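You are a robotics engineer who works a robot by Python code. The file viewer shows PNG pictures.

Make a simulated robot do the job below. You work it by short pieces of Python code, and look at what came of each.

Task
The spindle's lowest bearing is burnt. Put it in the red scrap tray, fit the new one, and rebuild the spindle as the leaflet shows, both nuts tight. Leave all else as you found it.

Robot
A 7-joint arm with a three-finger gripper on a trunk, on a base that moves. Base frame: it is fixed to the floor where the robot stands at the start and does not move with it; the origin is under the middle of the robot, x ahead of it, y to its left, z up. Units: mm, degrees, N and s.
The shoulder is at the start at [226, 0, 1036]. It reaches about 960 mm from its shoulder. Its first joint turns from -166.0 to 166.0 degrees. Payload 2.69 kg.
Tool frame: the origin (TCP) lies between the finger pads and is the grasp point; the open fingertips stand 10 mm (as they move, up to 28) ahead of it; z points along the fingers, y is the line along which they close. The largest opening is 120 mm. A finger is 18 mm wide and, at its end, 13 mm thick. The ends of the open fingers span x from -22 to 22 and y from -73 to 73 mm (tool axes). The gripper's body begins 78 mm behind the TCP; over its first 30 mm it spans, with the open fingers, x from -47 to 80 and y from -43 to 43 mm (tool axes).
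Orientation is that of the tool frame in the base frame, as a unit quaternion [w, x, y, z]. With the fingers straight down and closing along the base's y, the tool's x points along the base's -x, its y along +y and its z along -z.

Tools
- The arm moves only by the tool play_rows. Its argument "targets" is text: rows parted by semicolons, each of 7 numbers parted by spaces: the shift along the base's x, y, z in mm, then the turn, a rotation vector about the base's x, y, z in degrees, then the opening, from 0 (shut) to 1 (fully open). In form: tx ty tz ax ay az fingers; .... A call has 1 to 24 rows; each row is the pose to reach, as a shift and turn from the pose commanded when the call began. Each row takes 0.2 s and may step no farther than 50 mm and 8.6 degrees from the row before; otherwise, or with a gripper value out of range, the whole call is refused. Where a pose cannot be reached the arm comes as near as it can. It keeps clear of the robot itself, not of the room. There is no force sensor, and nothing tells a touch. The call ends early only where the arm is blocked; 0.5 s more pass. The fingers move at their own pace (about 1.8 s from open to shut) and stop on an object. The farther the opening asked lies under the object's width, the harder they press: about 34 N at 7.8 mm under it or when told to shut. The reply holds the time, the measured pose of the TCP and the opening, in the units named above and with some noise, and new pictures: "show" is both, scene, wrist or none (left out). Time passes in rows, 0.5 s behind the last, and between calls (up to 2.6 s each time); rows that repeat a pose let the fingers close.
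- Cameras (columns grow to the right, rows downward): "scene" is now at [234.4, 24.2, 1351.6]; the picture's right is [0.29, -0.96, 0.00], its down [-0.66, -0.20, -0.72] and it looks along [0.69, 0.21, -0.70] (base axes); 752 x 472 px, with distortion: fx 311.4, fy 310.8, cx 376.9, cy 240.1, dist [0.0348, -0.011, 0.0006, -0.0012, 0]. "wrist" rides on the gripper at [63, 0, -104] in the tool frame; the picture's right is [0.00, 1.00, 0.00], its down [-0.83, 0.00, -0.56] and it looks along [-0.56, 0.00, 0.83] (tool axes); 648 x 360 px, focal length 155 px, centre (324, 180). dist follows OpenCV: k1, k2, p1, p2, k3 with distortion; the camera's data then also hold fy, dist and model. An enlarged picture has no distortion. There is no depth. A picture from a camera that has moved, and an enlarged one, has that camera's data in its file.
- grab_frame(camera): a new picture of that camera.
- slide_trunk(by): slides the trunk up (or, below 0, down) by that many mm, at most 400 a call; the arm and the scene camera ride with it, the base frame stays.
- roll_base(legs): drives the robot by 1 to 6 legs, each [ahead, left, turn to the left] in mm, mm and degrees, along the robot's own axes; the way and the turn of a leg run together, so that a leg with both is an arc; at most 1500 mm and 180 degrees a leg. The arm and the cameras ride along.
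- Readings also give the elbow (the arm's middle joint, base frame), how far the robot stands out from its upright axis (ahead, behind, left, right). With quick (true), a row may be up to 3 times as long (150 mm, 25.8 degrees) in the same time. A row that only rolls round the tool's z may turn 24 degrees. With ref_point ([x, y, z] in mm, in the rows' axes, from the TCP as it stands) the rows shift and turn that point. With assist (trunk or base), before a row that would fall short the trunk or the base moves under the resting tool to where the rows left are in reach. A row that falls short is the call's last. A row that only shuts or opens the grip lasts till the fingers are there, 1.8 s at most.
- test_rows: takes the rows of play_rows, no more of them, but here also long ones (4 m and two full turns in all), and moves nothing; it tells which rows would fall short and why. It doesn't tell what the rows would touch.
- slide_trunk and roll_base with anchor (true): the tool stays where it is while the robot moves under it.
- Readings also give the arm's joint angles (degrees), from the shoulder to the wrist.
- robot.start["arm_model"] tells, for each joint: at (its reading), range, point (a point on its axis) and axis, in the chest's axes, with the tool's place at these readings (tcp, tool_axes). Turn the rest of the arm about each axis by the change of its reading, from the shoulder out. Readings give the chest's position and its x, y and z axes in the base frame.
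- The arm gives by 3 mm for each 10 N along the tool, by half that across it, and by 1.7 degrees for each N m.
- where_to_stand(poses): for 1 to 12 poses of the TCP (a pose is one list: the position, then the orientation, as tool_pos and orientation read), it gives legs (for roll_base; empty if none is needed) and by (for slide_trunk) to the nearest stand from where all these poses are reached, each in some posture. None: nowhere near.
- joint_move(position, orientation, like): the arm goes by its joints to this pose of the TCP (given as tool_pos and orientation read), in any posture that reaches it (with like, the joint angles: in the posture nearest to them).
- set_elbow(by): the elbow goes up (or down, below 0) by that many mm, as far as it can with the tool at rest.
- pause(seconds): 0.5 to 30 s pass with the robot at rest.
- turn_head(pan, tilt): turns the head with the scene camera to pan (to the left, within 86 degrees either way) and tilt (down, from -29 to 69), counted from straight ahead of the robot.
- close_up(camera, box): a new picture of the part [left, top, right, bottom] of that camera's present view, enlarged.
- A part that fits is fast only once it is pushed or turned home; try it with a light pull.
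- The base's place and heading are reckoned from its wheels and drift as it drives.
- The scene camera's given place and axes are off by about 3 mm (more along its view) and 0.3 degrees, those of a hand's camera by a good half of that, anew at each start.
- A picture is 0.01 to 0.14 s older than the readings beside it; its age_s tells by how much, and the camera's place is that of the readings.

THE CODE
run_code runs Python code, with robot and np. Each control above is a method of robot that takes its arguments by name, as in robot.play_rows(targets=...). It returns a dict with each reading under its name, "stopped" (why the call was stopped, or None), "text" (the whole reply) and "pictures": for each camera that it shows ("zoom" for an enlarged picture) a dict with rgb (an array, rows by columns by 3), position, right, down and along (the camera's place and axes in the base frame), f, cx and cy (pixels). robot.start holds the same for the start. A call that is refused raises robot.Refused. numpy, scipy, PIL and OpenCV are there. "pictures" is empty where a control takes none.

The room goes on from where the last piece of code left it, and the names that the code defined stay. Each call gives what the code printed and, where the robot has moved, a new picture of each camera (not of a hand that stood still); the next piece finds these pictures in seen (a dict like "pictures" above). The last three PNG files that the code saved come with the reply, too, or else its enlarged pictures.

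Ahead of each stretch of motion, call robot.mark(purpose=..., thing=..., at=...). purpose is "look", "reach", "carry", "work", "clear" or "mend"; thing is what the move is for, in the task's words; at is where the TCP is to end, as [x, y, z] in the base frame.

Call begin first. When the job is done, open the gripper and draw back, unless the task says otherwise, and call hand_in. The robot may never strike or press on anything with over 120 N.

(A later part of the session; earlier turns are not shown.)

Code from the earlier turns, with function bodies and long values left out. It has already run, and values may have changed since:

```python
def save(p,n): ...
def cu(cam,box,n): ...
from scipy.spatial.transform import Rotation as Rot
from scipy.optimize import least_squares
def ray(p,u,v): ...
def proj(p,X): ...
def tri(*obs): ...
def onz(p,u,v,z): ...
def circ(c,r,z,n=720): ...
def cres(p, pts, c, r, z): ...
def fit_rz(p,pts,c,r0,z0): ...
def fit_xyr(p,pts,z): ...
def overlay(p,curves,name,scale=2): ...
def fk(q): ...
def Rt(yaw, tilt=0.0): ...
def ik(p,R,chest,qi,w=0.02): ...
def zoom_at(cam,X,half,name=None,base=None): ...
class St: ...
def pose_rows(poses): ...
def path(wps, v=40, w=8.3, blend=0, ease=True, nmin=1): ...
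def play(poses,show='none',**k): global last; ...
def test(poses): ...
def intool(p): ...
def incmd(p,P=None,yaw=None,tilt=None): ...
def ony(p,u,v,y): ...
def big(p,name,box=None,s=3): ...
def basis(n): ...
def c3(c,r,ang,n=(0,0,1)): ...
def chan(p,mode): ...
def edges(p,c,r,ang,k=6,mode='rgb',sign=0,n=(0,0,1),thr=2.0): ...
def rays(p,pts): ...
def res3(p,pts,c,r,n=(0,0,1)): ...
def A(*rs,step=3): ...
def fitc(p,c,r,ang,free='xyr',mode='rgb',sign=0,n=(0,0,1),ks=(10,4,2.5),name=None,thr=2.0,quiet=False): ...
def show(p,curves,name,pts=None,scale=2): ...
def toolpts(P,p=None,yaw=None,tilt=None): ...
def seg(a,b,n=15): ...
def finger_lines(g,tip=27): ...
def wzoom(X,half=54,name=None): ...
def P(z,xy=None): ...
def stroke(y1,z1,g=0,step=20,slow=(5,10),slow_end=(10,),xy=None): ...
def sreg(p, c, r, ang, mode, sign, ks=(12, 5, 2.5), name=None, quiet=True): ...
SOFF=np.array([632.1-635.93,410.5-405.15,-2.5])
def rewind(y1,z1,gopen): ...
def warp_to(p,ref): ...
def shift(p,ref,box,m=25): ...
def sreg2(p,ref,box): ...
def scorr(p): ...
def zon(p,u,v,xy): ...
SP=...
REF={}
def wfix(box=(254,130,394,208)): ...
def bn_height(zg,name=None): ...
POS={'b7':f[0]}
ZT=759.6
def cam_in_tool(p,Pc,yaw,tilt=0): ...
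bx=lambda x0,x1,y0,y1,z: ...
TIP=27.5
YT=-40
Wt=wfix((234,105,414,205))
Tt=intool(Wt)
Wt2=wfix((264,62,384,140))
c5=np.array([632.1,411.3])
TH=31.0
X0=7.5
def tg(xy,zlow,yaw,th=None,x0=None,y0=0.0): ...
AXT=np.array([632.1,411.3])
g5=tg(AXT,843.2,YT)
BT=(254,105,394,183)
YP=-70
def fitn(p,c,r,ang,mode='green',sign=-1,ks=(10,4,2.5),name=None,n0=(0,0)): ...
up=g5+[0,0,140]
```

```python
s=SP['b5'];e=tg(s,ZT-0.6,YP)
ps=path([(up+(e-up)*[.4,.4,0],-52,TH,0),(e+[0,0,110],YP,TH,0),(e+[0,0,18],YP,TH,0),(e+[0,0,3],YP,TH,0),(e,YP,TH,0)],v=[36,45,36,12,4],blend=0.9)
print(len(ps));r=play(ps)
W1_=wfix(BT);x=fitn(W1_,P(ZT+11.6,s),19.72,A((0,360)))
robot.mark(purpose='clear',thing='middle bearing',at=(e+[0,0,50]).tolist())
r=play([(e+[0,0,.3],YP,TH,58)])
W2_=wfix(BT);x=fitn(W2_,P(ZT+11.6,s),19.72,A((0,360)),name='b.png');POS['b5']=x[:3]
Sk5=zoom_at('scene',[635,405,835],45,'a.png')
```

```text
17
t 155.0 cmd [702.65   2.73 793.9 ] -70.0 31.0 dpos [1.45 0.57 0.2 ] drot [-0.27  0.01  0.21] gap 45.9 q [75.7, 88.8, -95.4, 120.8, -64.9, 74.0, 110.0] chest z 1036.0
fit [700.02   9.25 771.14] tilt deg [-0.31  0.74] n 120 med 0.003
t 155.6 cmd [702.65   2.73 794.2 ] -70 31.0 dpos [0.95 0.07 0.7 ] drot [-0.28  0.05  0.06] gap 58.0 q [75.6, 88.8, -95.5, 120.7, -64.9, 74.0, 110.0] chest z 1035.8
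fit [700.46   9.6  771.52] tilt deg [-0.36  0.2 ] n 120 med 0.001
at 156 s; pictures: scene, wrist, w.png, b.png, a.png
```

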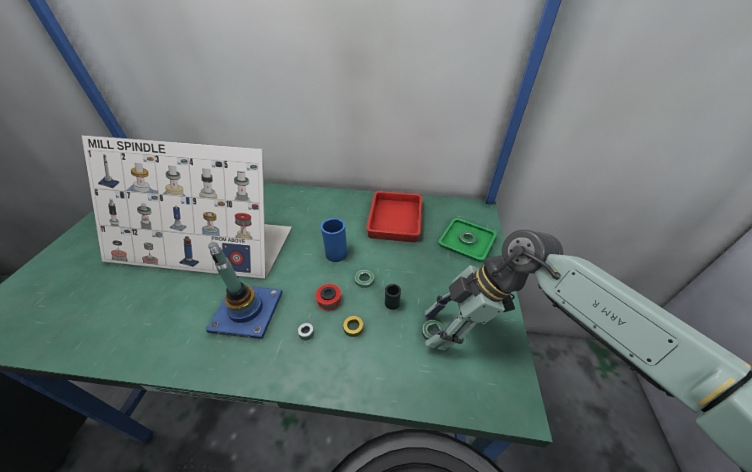

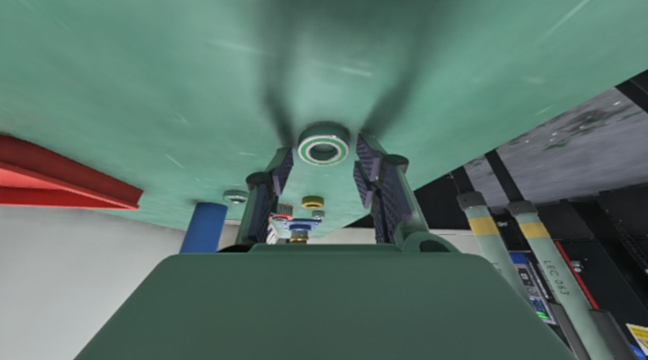

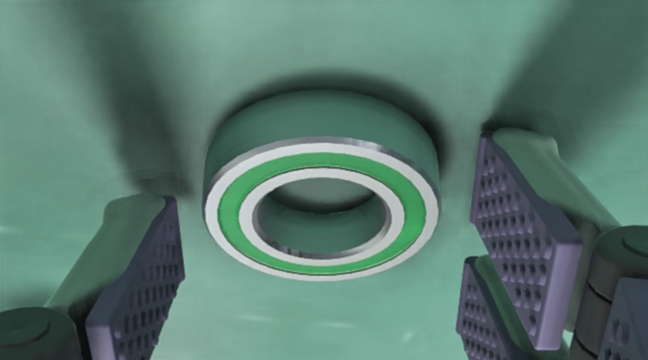

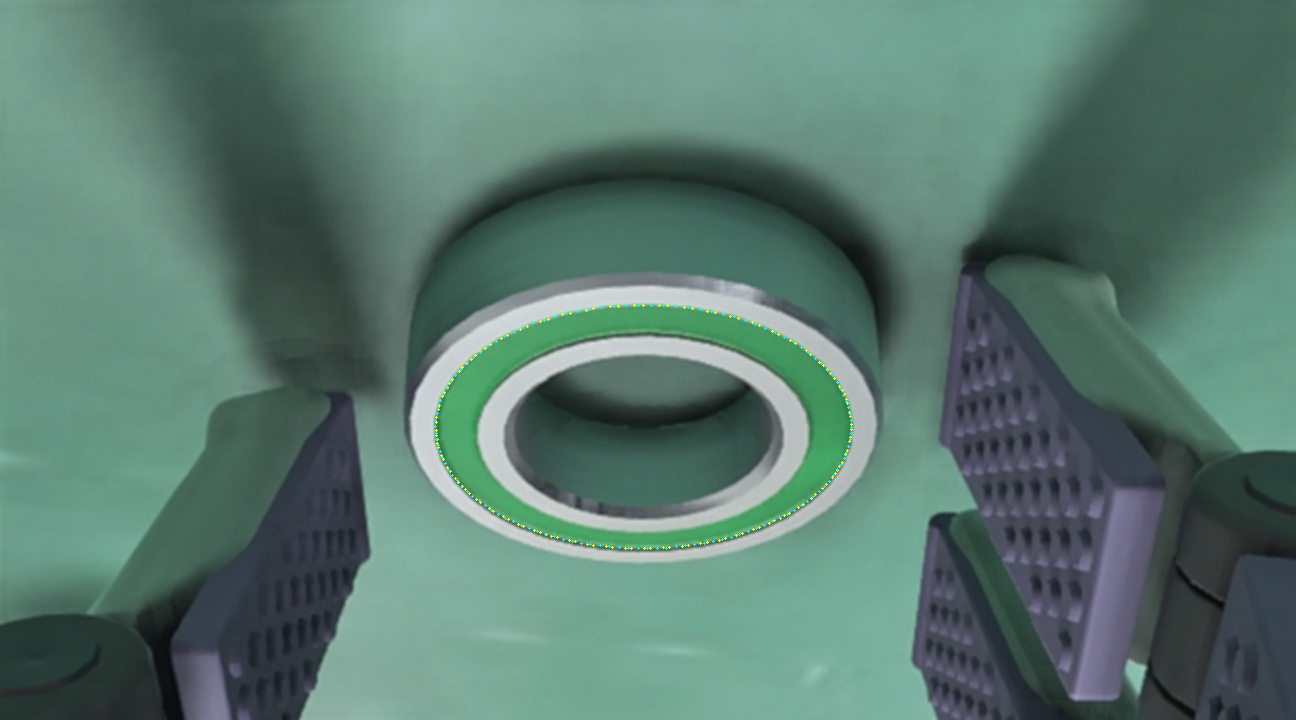

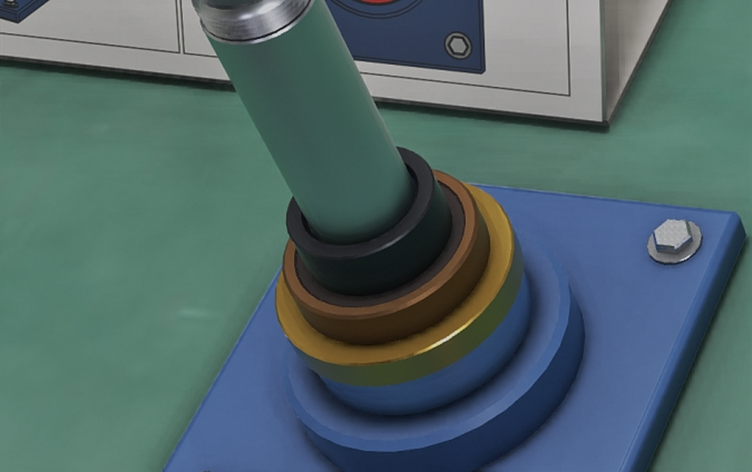

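```python
Sg=zoom_at('scene',[1007,-31,770],42,'c.png');Sr=zoom_at('scene',[1030,175,780],50)
Sfull=robot.grab_frame(camera='scene')['pictures']['scene']
AXT=np.array([632.1,411.1])
gs=tg(AXT,829.8,YT);top=tg(AXT,990,YT)
robot.mark(purpose='reach',thing='short spacer',at=gs.tolist())
ps=path([(e+[0,0,90],YP,TH,56),(top+(e-top)*[.45,.45,0],-52,TH,52),(top+[4,-25,8],YT-2,TH,50),(top-[0,0,12],YT,TH,50),(gs+[0,0,20],YT,TH,48),(gs+[0,0,2],YT,TH,46)],v=[35,46,42,24,28,12],blend=0.7)
print(len(ps));r=play(ps)
Wt=wfix(BT)
fitc(Wt,P(843.7,AXT),16.6,A((-150,70)),'xyz',ks=(8,4,2.5),name='b.png')
fitc(Wt,P(827.6,AXT),22.8,A((-120,40)),'z',ks=(7,3,2))
St2=zoom_at('scene',[650,392,895],85,'a.png')
```

```text
21
t 160.2 cmd [638.03 406.13 866.7 ] -40.0 31.0 dpos [ 2.47 -0.33 -0.1 ] drot [-0.12  0.16 -0.01] gap 46.4 q [10.6, 98.2, -91.7, 101.6, -57.2, 67.4, 124.9] chest z 1035.3
fit [633.75 409.19 844.59] r 16.60 n 63 med 0.026
fit [632.1 411.1 826.9] r 22.80 n 47 med 0.202
at 160 s; pictures: scene, wrist, w.png, b.png, a.png
```

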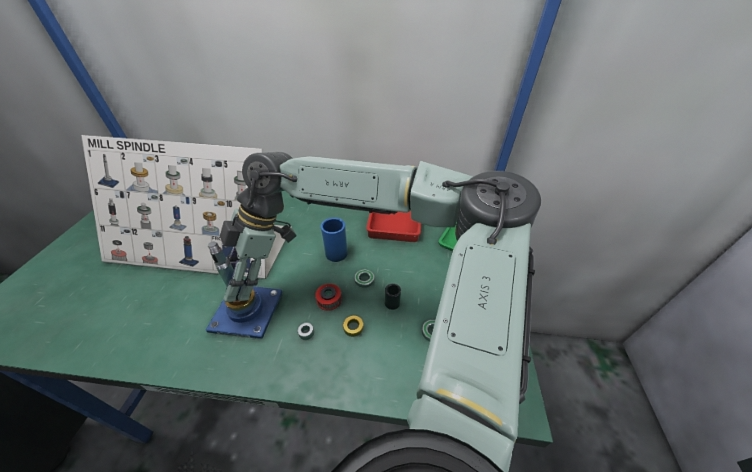

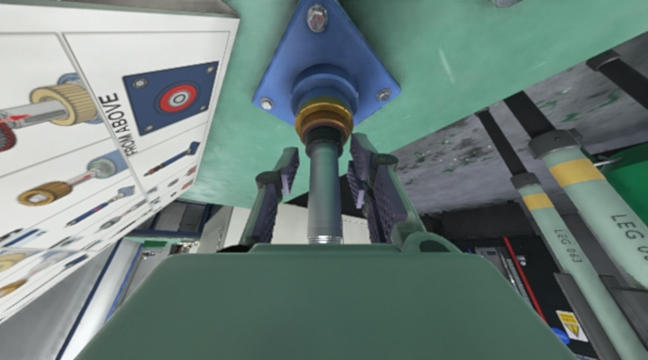

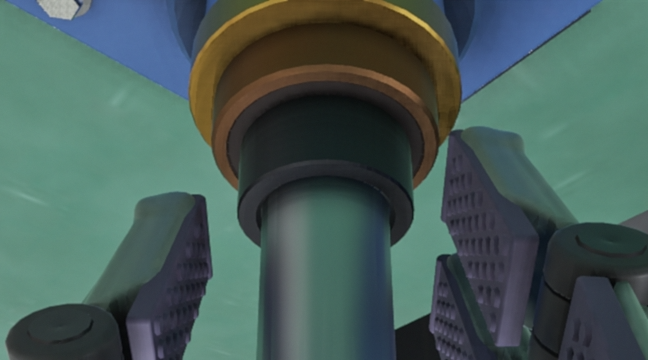

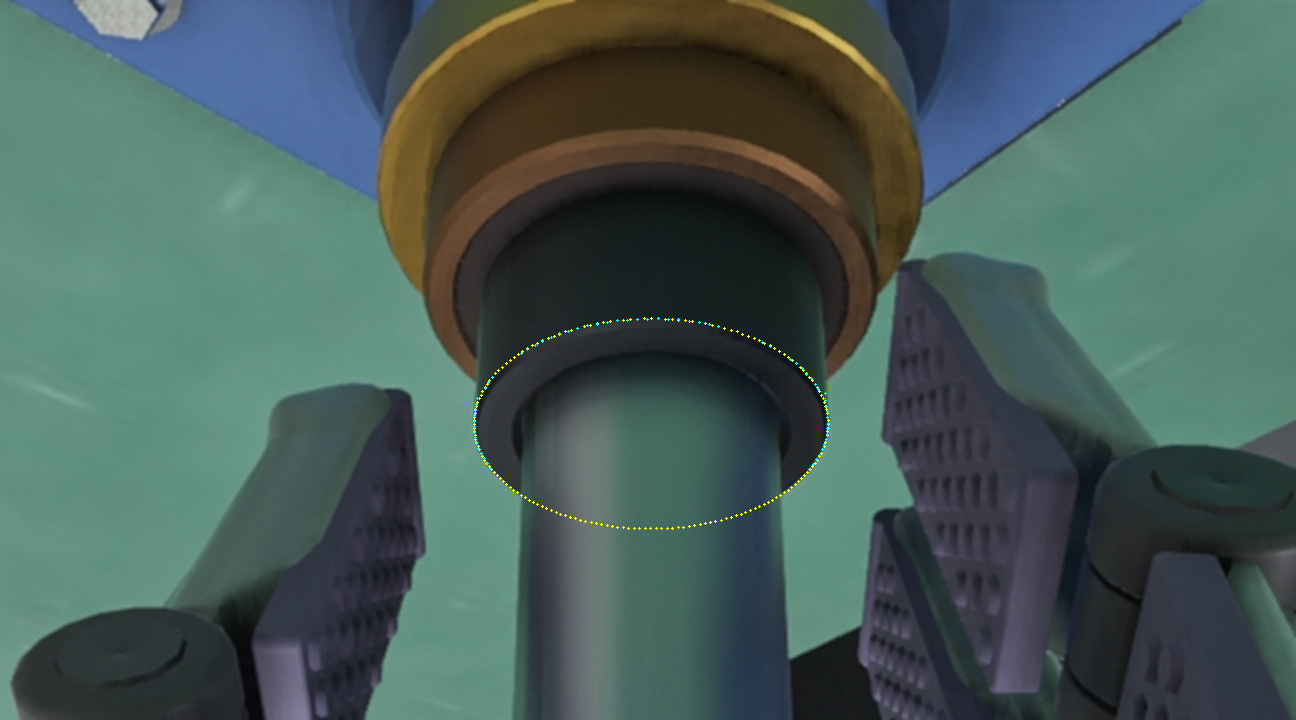

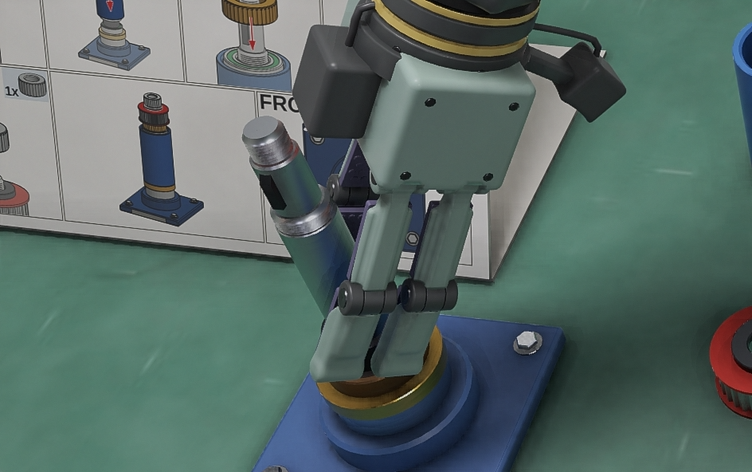

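```python
fitc(Wt,P(843.3,AXT),16.95,A((-150,70)),'xyz',ks=(8,4,2.5))
gs=tg([632.0,410.85],829.3,YT)
r=play([(gs,YT,TH,41),(gs,YT,TH,0)])
REF['short']=wfix(BT);REF['short_cmd']=gs.copy()
fitc(REF['short'],P(843.3,AXT),16.95,A((-110,30)),'xy',ks=(8,4,2.5))
s=SP['short'];e=tg(s,ZT+1.0,YP)
robot.mark(purpose='carry',thing='short spacer',at=e.tolist())
up=gs+[0,0,158]
r=play(path([(gs+[0,0,10],YT,TH,0),(up,YT,TH,0)],v=[7,17]))
REF['short_up']=wfix(BT);REF['short_up_cmd']=up.copy()
x=fitn(REF['short_up'],P(843.3+158,AXT),16.95,A((0,360)),'rgb',0,ks=(6,4,2.5),name='b.png')
ps=path([(up+(e-up)*[.4,.4,0],-52,TH,0),(e+[0,0,130],YP,TH,0),(e+[0,0,18],YP,TH,0),(e+[0,0,3],YP,TH,0),(e,YP,TH,0)],v=[36,45,36,12,4],blend=0.9)
print(len(ps));r=play(ps)
W1_=wfix(BT);REF['short_held']=W1_;fitc(W1_,P(ZT+15,s),16.95,A((0,360)),'xyz',ks=(8,4,2.5))
robot.mark(purpose='clear',thing='short spacer',at=(e+[0,0,50]).tolist())
r=play([(e+[0,0,.3],YP,TH,46)])
W2_=wfix(BT);REF['short_down']=W2_;f=fitc(W2_,P(ZT+15.5,s),16.95,A((0,360)),'xyz',ks=(8,4,2.5),name='a.png');POS['short']=f[0]
```

```text
fit [631.94 410.71 842.9 ] r 16.95 n 63 med 0.026
t 161.1 cmd [637.93 405.88 864.2 ] -40 31.0 dpos [1.47 0.72 0.4 ] drot [-0.12  0.16 -0.01] gap 34.1 q [10.6, 98.0, -92.0, 101.6, -57.3, 67.2, 124.8] chest z 1035.3
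fit [631.74 410.58 843.3 ] r 16.95 n 42 med 0.050
t 163.9 cmd [ 637.93  405.88 1022.2 ] -40.0 31.0 dpos [1.77 0.42 0.1 ] drot [-0.14  0.02  0.12] gap 34.1 q [9.7, 108.1, -79.1, 94.4, -46.4, 79.7, 127.7] chest z 1039.4
fit [ 631.81  410.69 1000.45] tilt deg [ 0.36 -0.4 ] n 98 med 0.017
17
t 167.5 cmd [827.65  37.73 795.5 ] -70.0 31.0 dpos [2.35 0.17 2.  ] drot [0.16 0.14 0.33] gap 34.1 q [56.4, 86.9, -92.0, 96.4, -63.5, 78.5, 106.3] chest z 1032.1
fit [823.74  47.63 772.11] r 16.95 n 119 med 0.043
t 168.3 cmd [827.65  37.73 795.8 ] -70 31.0 dpos [ 0.65 -0.23  0.8 ] drot [ 0.04  0.17 -0.18] gap 46.1 q [56.6, 86.9, -92.2, 96.6, -63.6, 78.2, 106.7] chest z 1032.0
fit [823.87  47.49 773.61] r 16.95 n 115 med 0.048
at 168 s; pictures: scene, wrist, b.png, w.png, a.png
```

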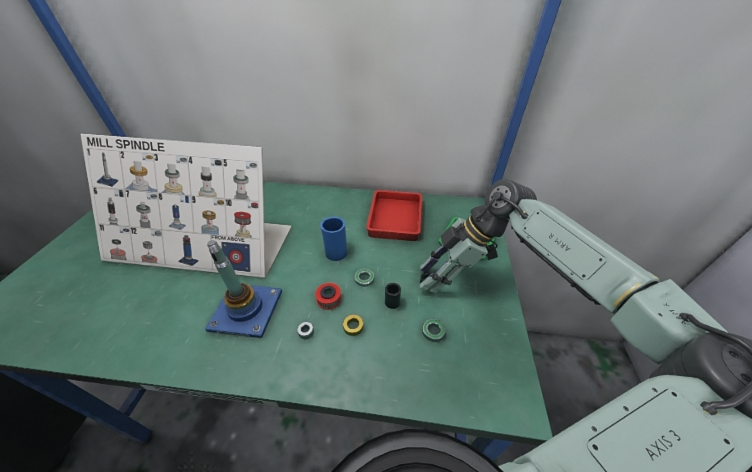

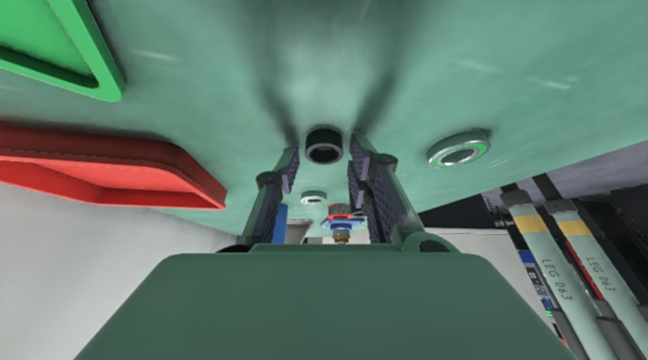

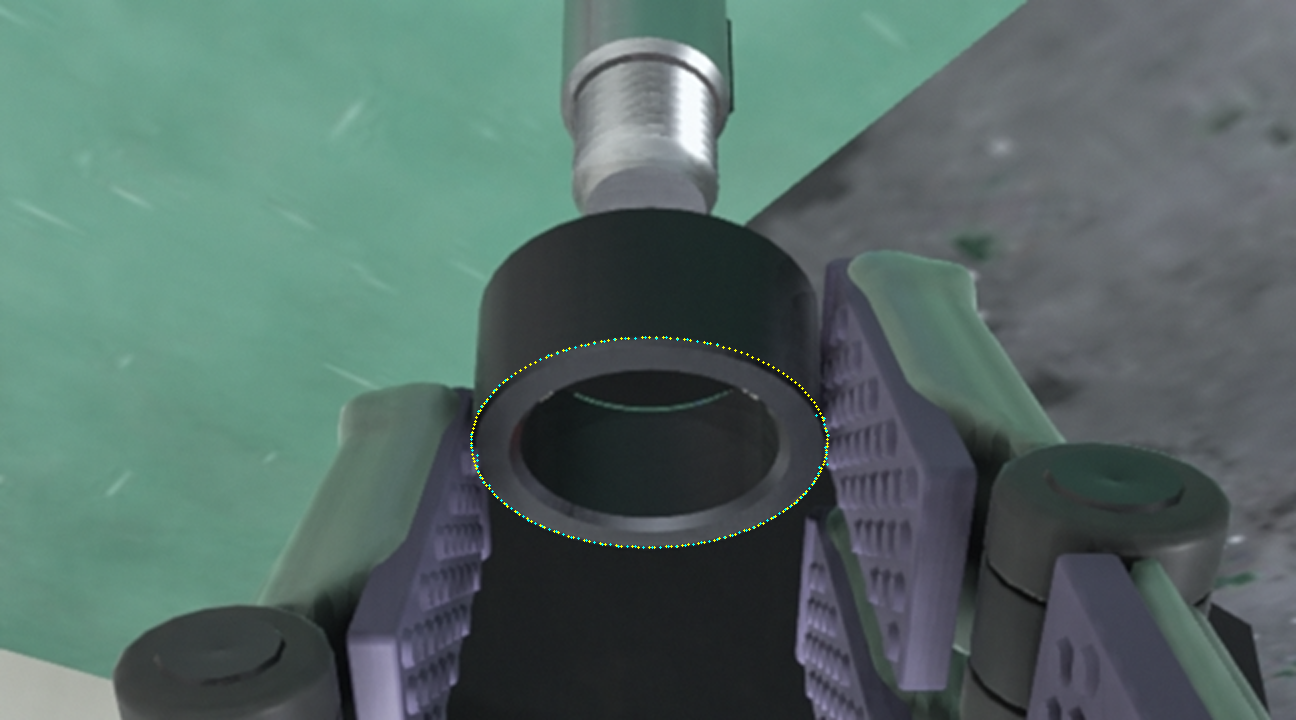

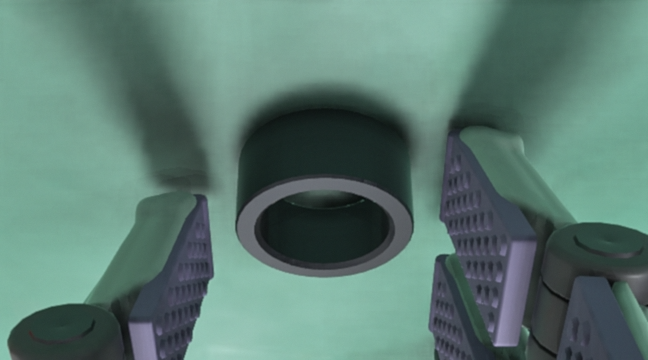

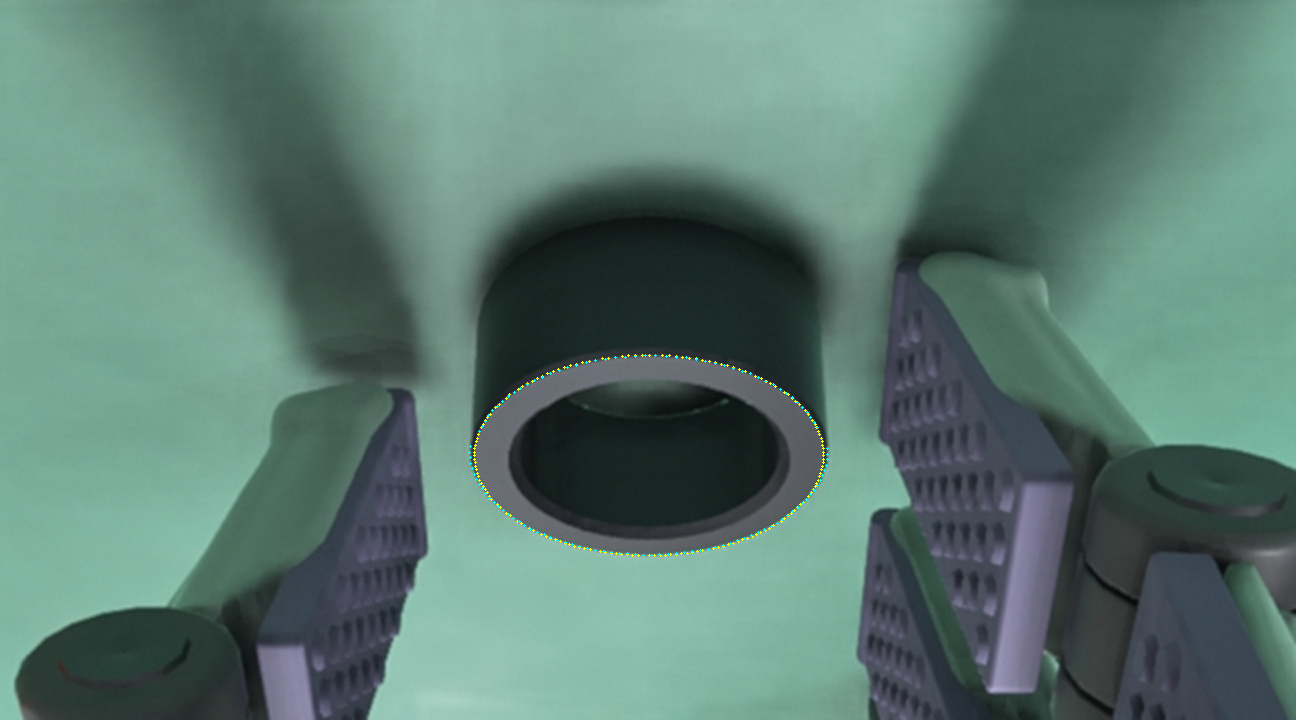

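```python
f=fitc(W2_,P(ZT+15.5,s),16.55,A((0,360)),'xyz',ks=(8,4,2.5));POS['short']=f[0]
AXT=np.array([632.0,410.9])
g3=tg(AXT,816.3,YT);top=tg(AXT,990,YT)
robot.mark(purpose='reach',thing='burnt bearing',at=g3.tolist())
ps=path([(e+[0,0,110],YP,TH,50),(top+(e-top)*[.45,.45,0],-52,TH,58),(top+[12,-22,8],YT-2,TH,60),(top-[0,0,12],YT,TH,60),(g3+[0,0,24],YT,TH,58),(g3+[0,0,4],YT,TH,55)],v=[35,46,42,24,28,12],blend=0.7)
print(len(ps));r=play(ps)
Wt=wfix(BT)
f=fitc(Wt,P(828.2,AXT),19.72,A((-150,70)),'xyz',ks=(8,4,2.5),name='b.png')
fitc(Wt,P(817.7,AXT),23,A((-100,20)),'z',ks=(7,3,2))
fitc(Wt,P(816.4,AXT),28.3,A((-110,30)),'z',ks=(7,3,2))
St3=zoom_at('scene',[650,392,890],85,'a.png');big(St3,'a.png',s=2)
```

```text
fit [824.83  44.88 775.51] r 16.55 n 115 med 0.046
22
t 173.1 cmd [637.93 405.93 855.2 ] -40.0 31.0 dpos [0.17 0.77 1.2 ] drot [ 0.17 -0.09  0.03] gap 54.1 q [10.6, 98.5, -93.0, 102.1, -57.2, 65.9, 124.4] chest z 1030.1
fit [633.7  409.93 828.51] r 19.72 n 74 med 0.005
fit [632.   410.9  815.68] r 23.00 n 20 med 0.123
fit [632.   410.9  815.71] r 28.30 n 40 med 0.065
at 173 s; pictures: scene, wrist, w.png, b.png, a.png
```

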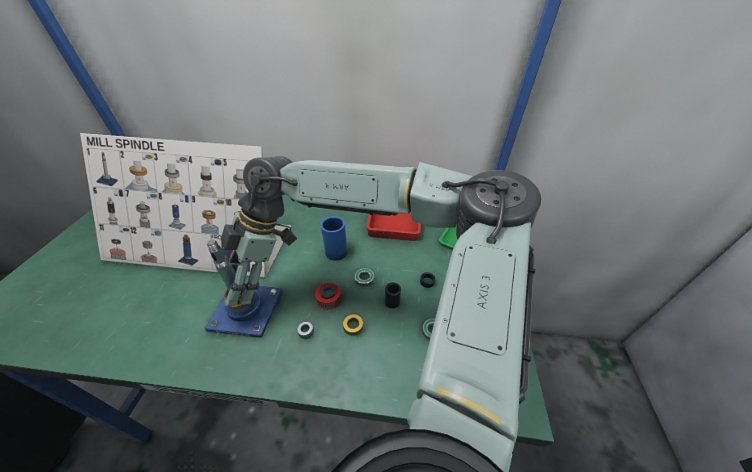

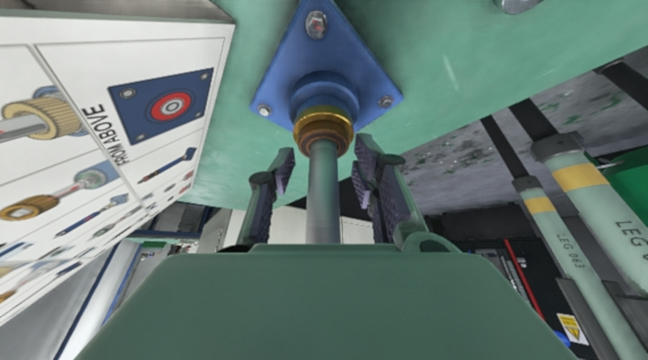

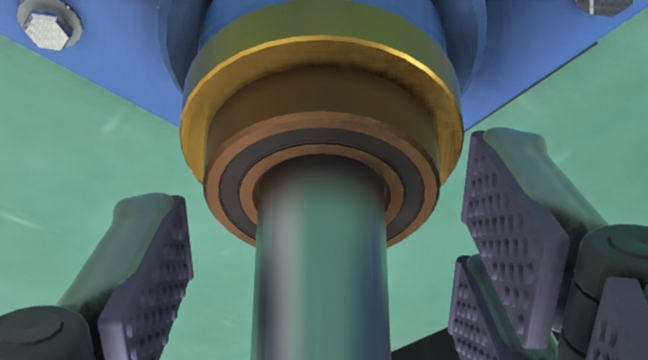

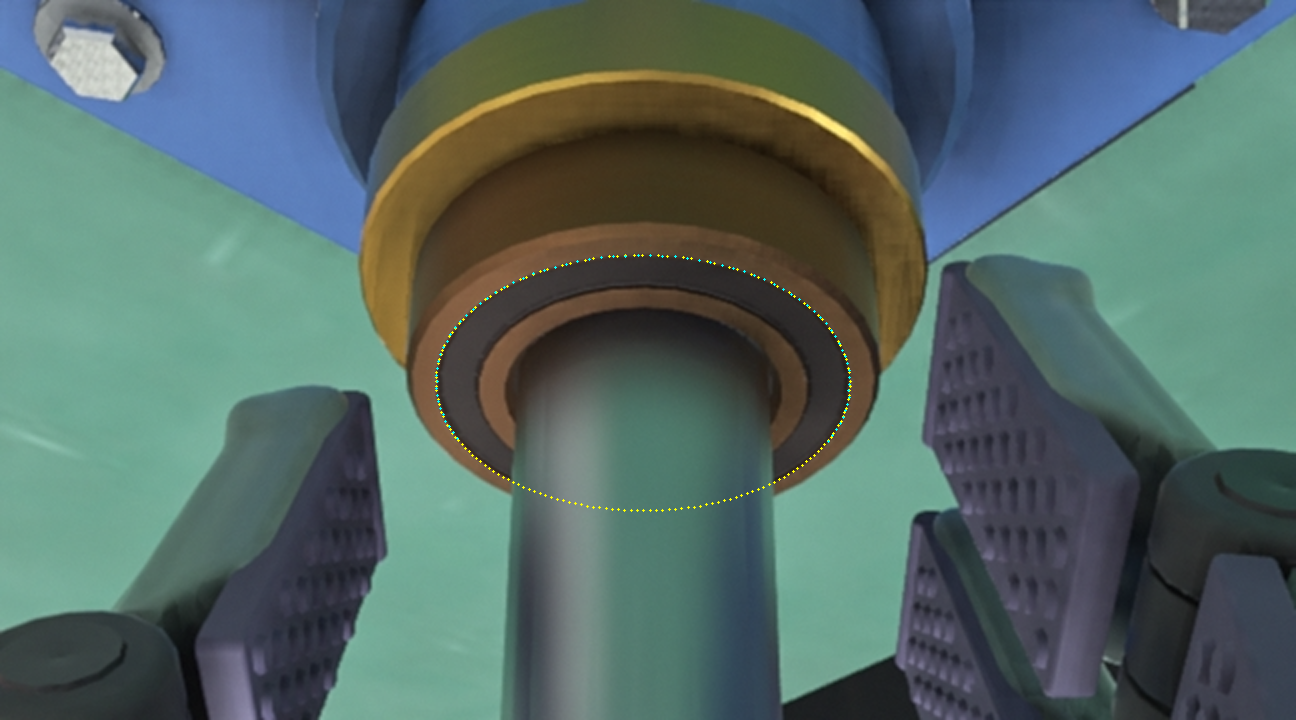

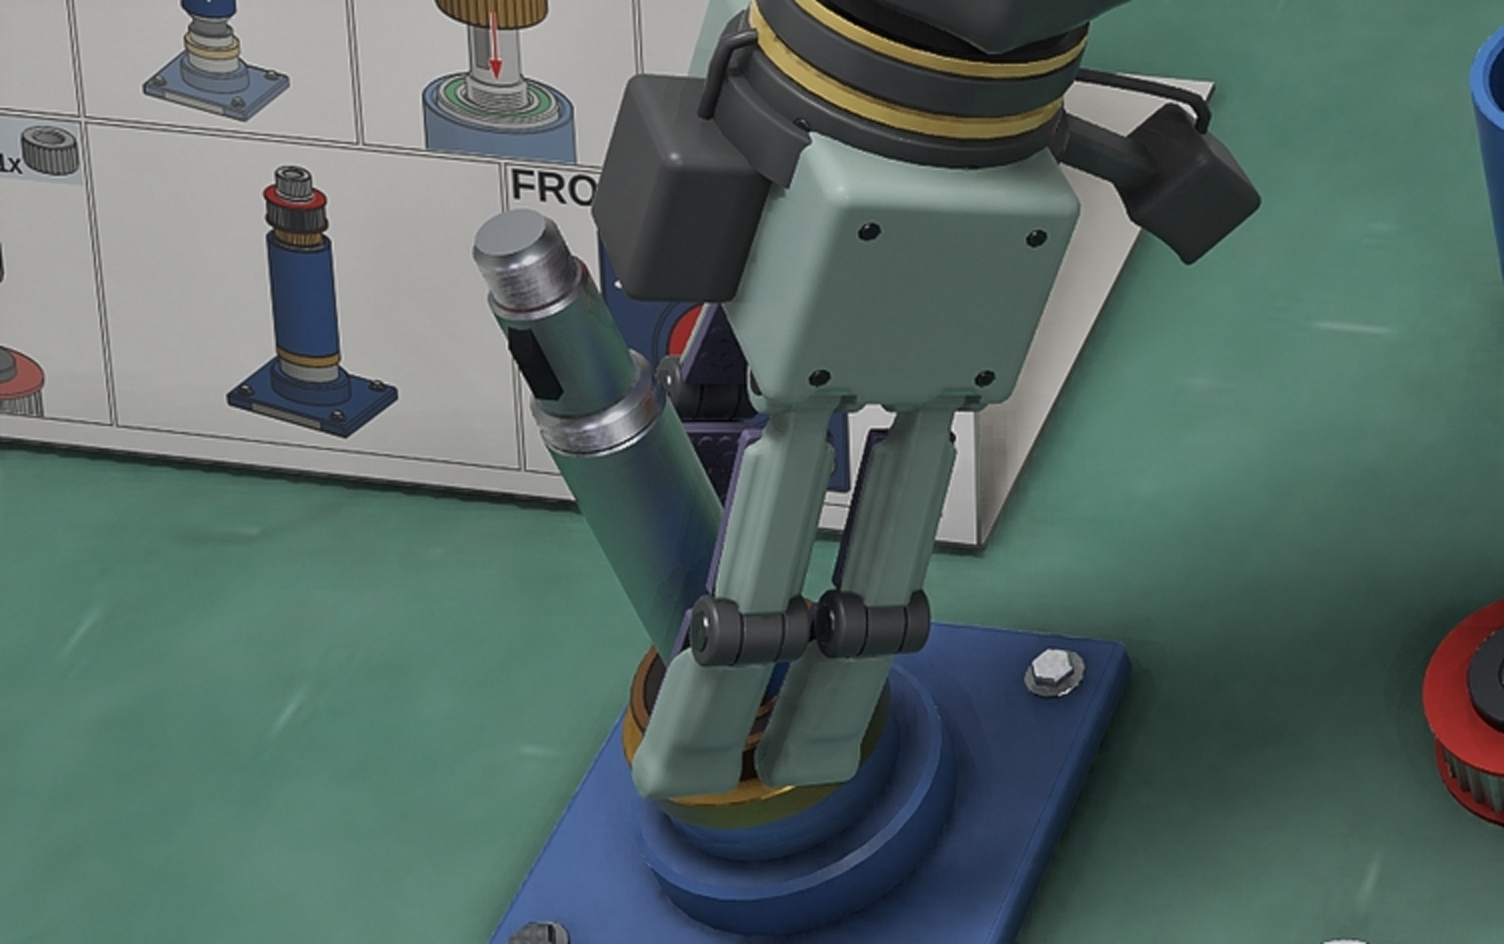

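```python
fitc(Wt,P(827.6,AXT),20.0,A((-150,70)),'xyz',ks=(8,4,2.5))
AXT=np.array([632.2,411.1])
g3=tg(AXT,815.7,YT)
r=play([(g3+[0,0,1.2],YT,TH,52),(g3,YT,TH,50),(g3,YT,TH,0)])
REF['b3']=wfix(BT);REF['b3_cmd']=g3.copy()
fitn(REF['b3'],P(827.6,AXT),20.0,A((-150,70)),'rgb',0,ks=(8,4,2.5));save(REF['b3'],'a.png')
assert 44<r['finger_gap']<48
Sr_=scorr(Sr)
big(Sr,'c.png',s=1)
robot.mark(purpose='carry',thing='burnt bearing',at=tg([1015,180],764,-90).tolist())
up=g3+[0,0,168]
r=play(path([(g3+[0,0,10],YT,TH,0),(up,YT,TH,0)],v=[6,16]))
REF['b3_up']=wfix(BT);REF['b3_up_cmd']=up.copy()
x=fitn(REF['b3_up'],P(827.6+168,AXT),20.0,A((0,360)),'rgb',0,ks=(6,4,2.5),name='b.png')
Sk6=zoom_at('scene',[635,405,830],45,'a.png');save(Sr,'c.png')
```

```text
fit [632.48 410.97 827.32] r 20.00 n 74 med 0.008
t 174.7 cmd [638.13 406.13 850.6 ] -40 31.0 dpos [1.57 0.37 1.6 ] drot [-0.24 -0.18 -0.01] gap 45.5 q [10.4, 98.4, -93.4, 101.9, -57.4, 66.0, 124.4] chest z 1030.1
fit [631.29 411.54 826.94] tilt deg [-0.16 -0.22] n 74 med 0.004
t 177.7 cmd [ 638.13  406.13 1018.6 ] -40.0 31.0 dpos [ 0.77  0.77 -0.2 ] drot [-0.1  -0.11 -0.03] gap 45.5 q [9.7, 109.0, -79.6, 94.1, -45.7, 79.5, 127.2] chest z 1032.6
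fit [631.41 411.47 995.04] tilt deg [-0.12 -0.23] n 120 med 0.003
at 178 s; pictures: scene, wrist, b.png, a.png, c.png
```

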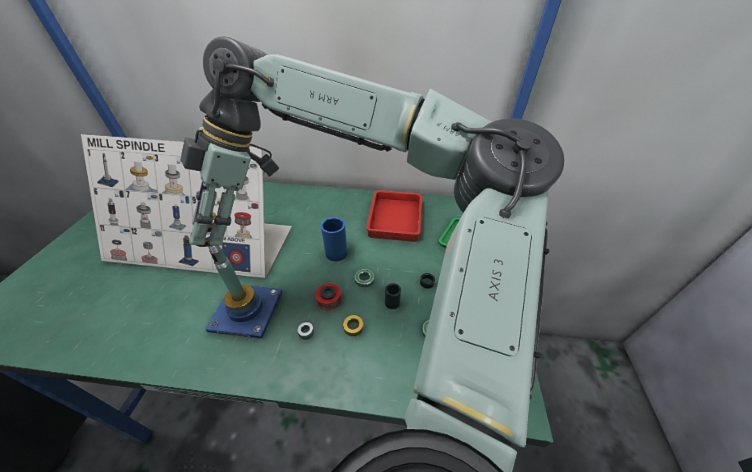

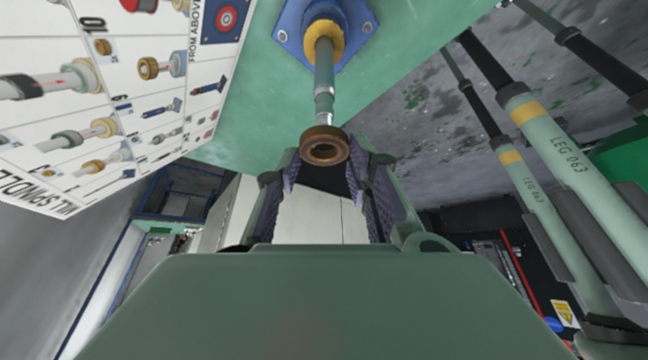

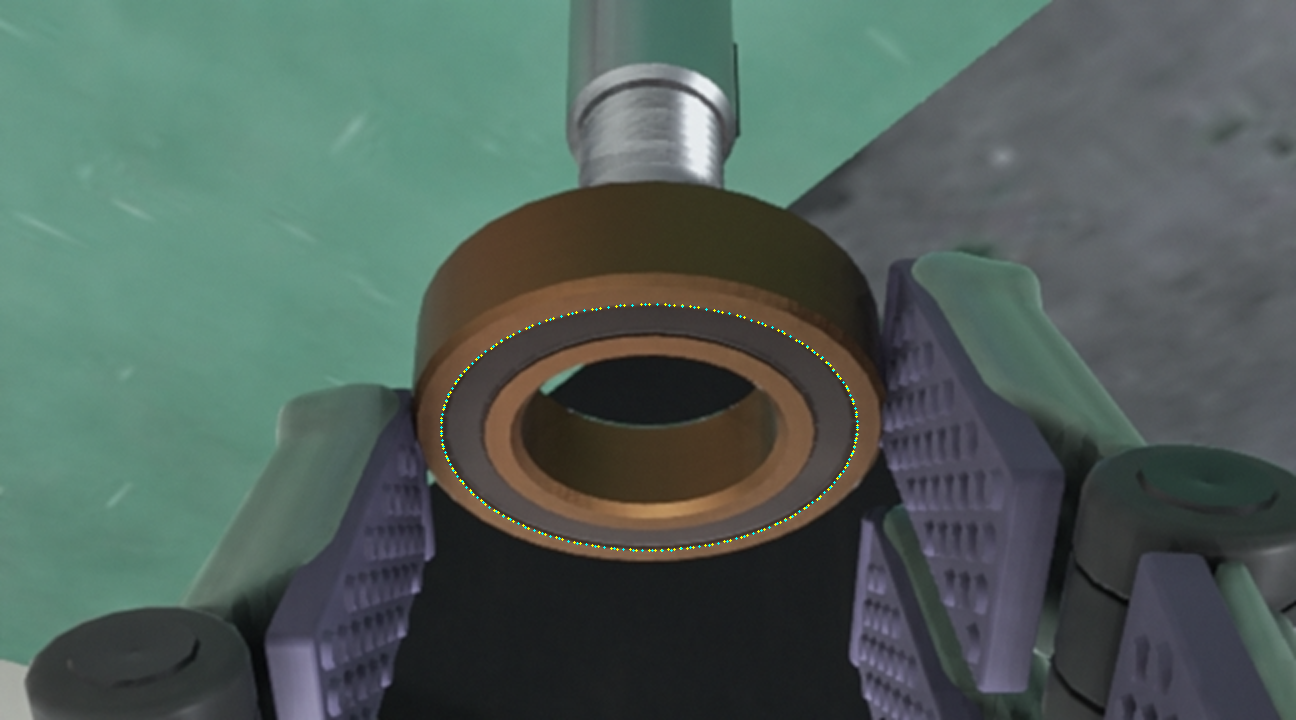

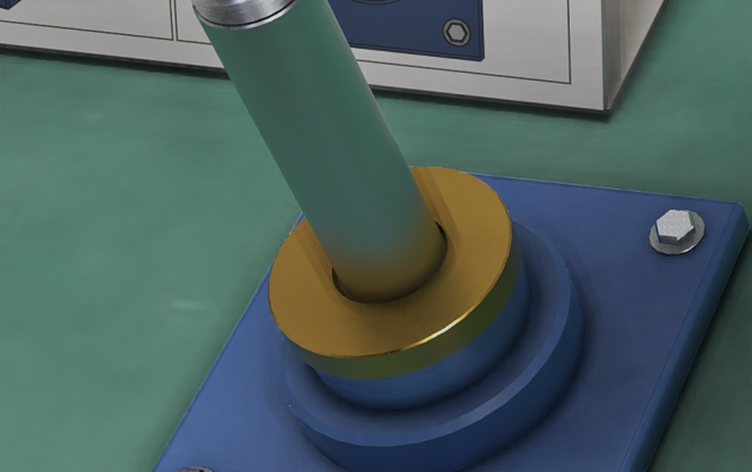

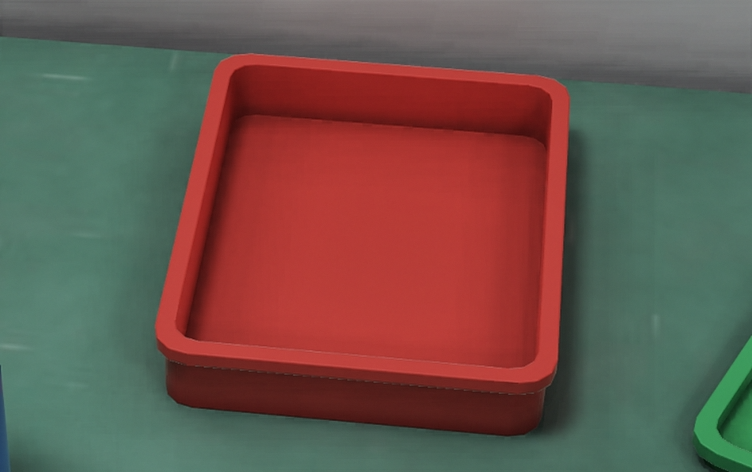

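```python
KN=[('ring',[632,411,815.7],28.1,'rgb',0,(140,350)),('pulley',[712.18,250.59,783.0],27.5,'red',-1,(-60,130)),('b7',[789.97,192.33,771.7],19.72,'green',-1,(0,360)),('housing',[851.05,290.39,859.6],27.96,'blue',-1,(-70,120)),('long',[744.7,110.4,809.6],16.8,'rgb',0,(-70,100)),('short',[824.8,44.9,775.5],16.8,'rgb',0,(-80,90))]
obs=[]
for nm,c,r_,mode,sg,ang in KN:
    p=zoom_at('scene',np.array(c)-SOFF,32);d=scorr(p)
    cc,_,_=fitc(d,c,r_,A(ang),'xy',mode,sg,ks=(22,8,3),quiet=True)
    uv=proj(d,cc)[0];obs.append((p,np.array(c,float),uv));print(nm,cc-c)
def apply6(p,x):
    d=dict(p);R=Rot.from_rotvec(np.radians(x[3:])).as_matrix();d['position']=np.array(p['position'])+x[:3]
    for k in('right','down','along'): d[k]=R@np.array(p[k])
    return d
def f(x): return np.r_[np.concatenate([(proj(apply6(p,x),c)[0]-uv)/p['f']*700/0.5 for p,c,uv in obs]),x[:3]/5,x[3:]/0.4]
s6=least_squares(f,np.zeros(6));X6=s6.x;print(X6,s6.fun[:12]*.5)
Rr=apply6(Sr,X6);Rg=apply6(Sg,X6)
for z in(790,795,800): print(z,[onz(Rr,u,v,z)[:2].round(0).tolist() for u,v in[(152,352),(556,388),(570,78),(219,52)]])
a=onz(Rr,178,406,ZT);b=onz(Rr,530,436,ZT);print('foot',a,b)
big(Sg,'a.png',s=2)
```

```text
ring [0.95 0.57 0.  ]
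pulley [1.01 3.45 0.  ]
b7 [0.28 3.24 0.  ]
housing [-1.29  2.08  0.  ]
long [-2.99  1.4   0.  ]
short [-4.38  3.57  0.  ]
[-1.4   5.15  6.97 -0.55  0.42  0.25] [-0.7  -0.45  0.58  1.32  0.22  1.07  1.02  0.05 -1.29 -0.92  0.3  -1.03]
790 [[926.0, 235.0], [952.0, 93.0], [1134.0, 125.0], [1107.0, 267.0]]
795 [[921.0, 233.0], [947.0, 92.0], [1127.0, 124.0], [1101.0, 265.0]]
800 [[916.0, 231.0], [942.0, 92.0], [1120.0, 123.0], [1094.0, 263.0]]
foot [932.53 227.22 759.6 ] [956.82 100.37 759.6 ]
at 178 s; pictures: a.png
```

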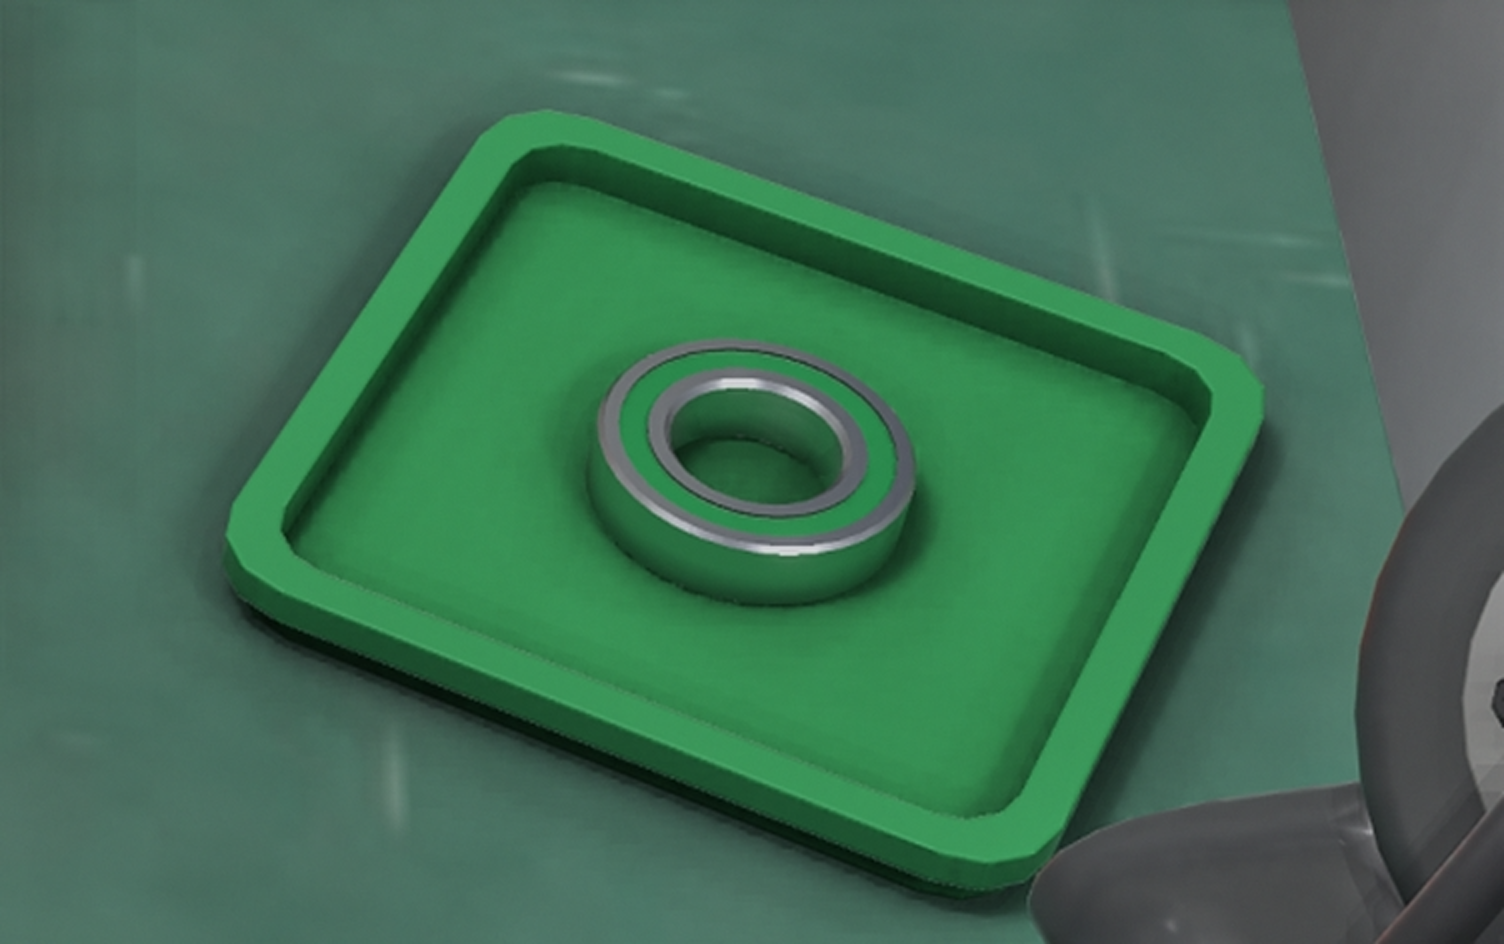

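```python
nb=fitc(Rg,onz(Rg,378,221,774.6),19.72,A((0,360)),'xy','green',-1,ks=(10,4,2.5))[0]
print('green inner rim',[onz(Rg,u/2,v/2,771)[:2].round(0).tolist() for u,v in[(268,552),(1003,835),(1228,378),(535,132)]])
a=onz(Rg,850/2,240/2,771);print('green wall height',a,zon(Rg,848/2,283/2,a[:2]))
a=onz(Rr,390,73,792);print('red wall',a,zon(Rr,389,124,a[:2]))
a=onz(Rr,350,422,ZT);print('red outer foot',a,zon(Rr,350,372,a[:2]-[4,1]))
print('red inner rim',[onz(Rr,u,v,792)[:2].round(0).tolist() for u,v in[(173,337),(536,370),(552,86),(233,62)]])
```

```text
fit [1006.44  -28.42  774.6 ] r 19.72 n 93 med 0.083
green inner rim [[964.0, 37.0], [940.0, -71.0], [1047.0, -97.0], [1072.0, 12.0]]
green wall height [1061.38  -38.91  771.  ] [1061.22  -40.49  762.46]
red wall [1112.17  195.35  792.  ] [1112.38  194.38  766.09]
red outer foot [943.8  164.69 759.6 ] [939.54 164.79 788.6 ]
red inner rim [[934.0, 229.0], [957.0, 101.0], [1124.0, 131.0], [1100.0, 259.0]]
at 178 s; pictures: none, as the robot has not moved
```

```python
sr=np.array([1003.,186]);YR=-92;e=tg(sr,763.2,YR)
robot.mark(purpose='carry',thing='burnt bearing',at=e.tolist())
ps=path([(up+(e-up)*[.55,.6,0.05],-72,TH,0),(e+[0,0,110],YR,TH,0),(e+[0,0,18],YR,TH,0),(e+[0,0,3],YR,TH,0),(e,YR,TH,0)],v=[38,42,34,12,4],blend=0.9)
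print(len(ps));r=play(ps)
W1_=wfix(BT);fitn(W1_,P(763.2+11.3,sr),20.0,A((0,360)),'rgb',0,ks=(6,4,2.5));save(W1_,'a.png')
```

```text
18
t 181.5 cmd [1002.73  178.27  798.1 ] -92.0 31.0 dpos [0.57 0.03 2.  ] drot [0.   0.03 0.07] gap 45.5 q [25.0, 90.7, -96.8, 60.4, -59.5, 67.0, 120.4] chest z 1032.4
fit [1002.81  187.06  774.4 ] tilt deg [-0.24 -0.08] n 120 med 0.002
at 182 s; pictures: scene, wrist, w.png, a.png
```

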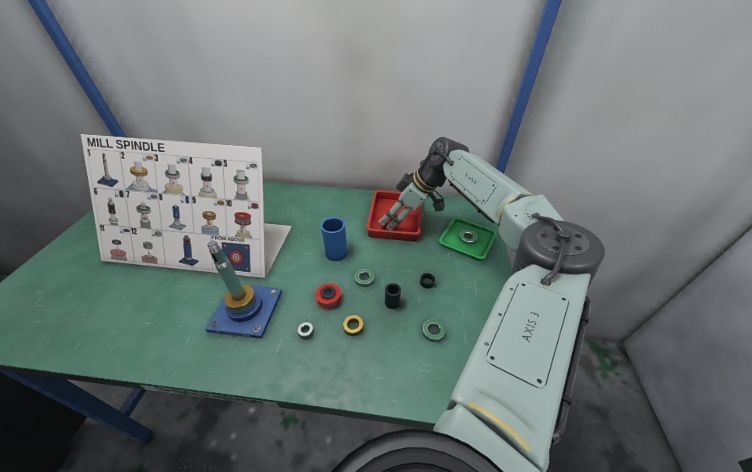

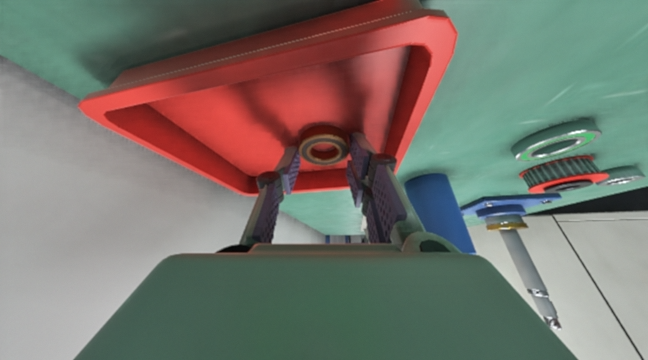

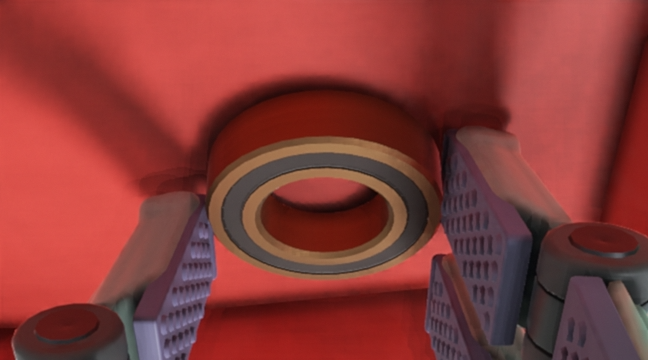

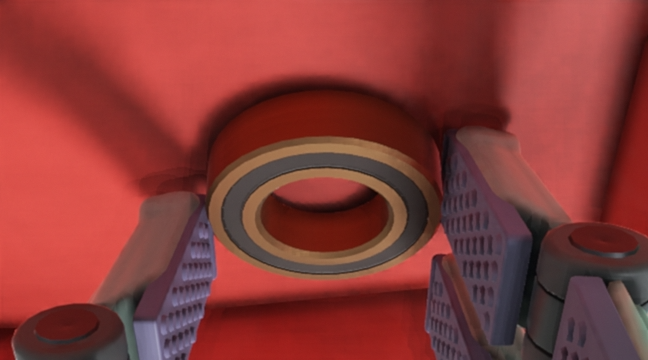

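```python
robot.mark(purpose='clear',thing='burnt bearing',at=(e+[0,0,60]).tolist())
r=play([(e,YR,TH,58)])
W2_=wfix(BT);fitn(W2_,P(763.2+11.3,sr),20.0,A((0,360)),'rgb',0,ks=(14,5,2.5))
YG=-103;gn=tg(nb[:2],763,YG)
robot.mark(purpose='reach',thing='new bearing',at=gn.tolist())
ps=path([(e+[0,0,62],YR,TH,60),(gn+[0,15,62],YG,TH,60),(gn+[0,0,40],YG,TH,60),(gn+[0,0,14],YG,TH,58)],v=[22,42,22,16],blend=0.7)
print(len(ps));r=play(ps)
Wt=wfix((254,95,394,173))
x=fitn(Wt,nb,19.72,A((0,360)),ks=(16,5,2.5),name='b.png')
f=fitc(Wt,x[:3],19.72,A((0,360)),'xyz','green',-1,ks=(4,2.5))
```

```text
t 182.3 cmd [1002.73  178.27  798.1 ] -92 31.0 dpos [ 1.17  0.63 -0.6 ] drot [0.   0.19 0.12] gap 57.7 q [24.9, 90.7, -96.8, 60.2, -59.4, 67.1, 120.3] chest z 1032.4
fit [1003.26  187.04  774.83] tilt deg [-0.16 -0.06] n 120 med 0.002
12
t 185.4 cmd [1004.7   -35.96  811.9 ] -103.0 31.0 dpos [ 0.7   0.46 -0.3 ] drot [0.13 0.12 0.06] gap 58.0 q [44.7, 90.3, -94.4, 62.3, -59.6, 71.5, 114.9] chest z 1036.2
fit [1002.91  -32.76  776.58] tilt deg [0.11 0.63] n 120 med 0.002
fit [1003.02  -32.2   776.07] r 19.72 n 120 med 0.055
at 185 s; pictures: scene, wrist, w.png, b.png
```

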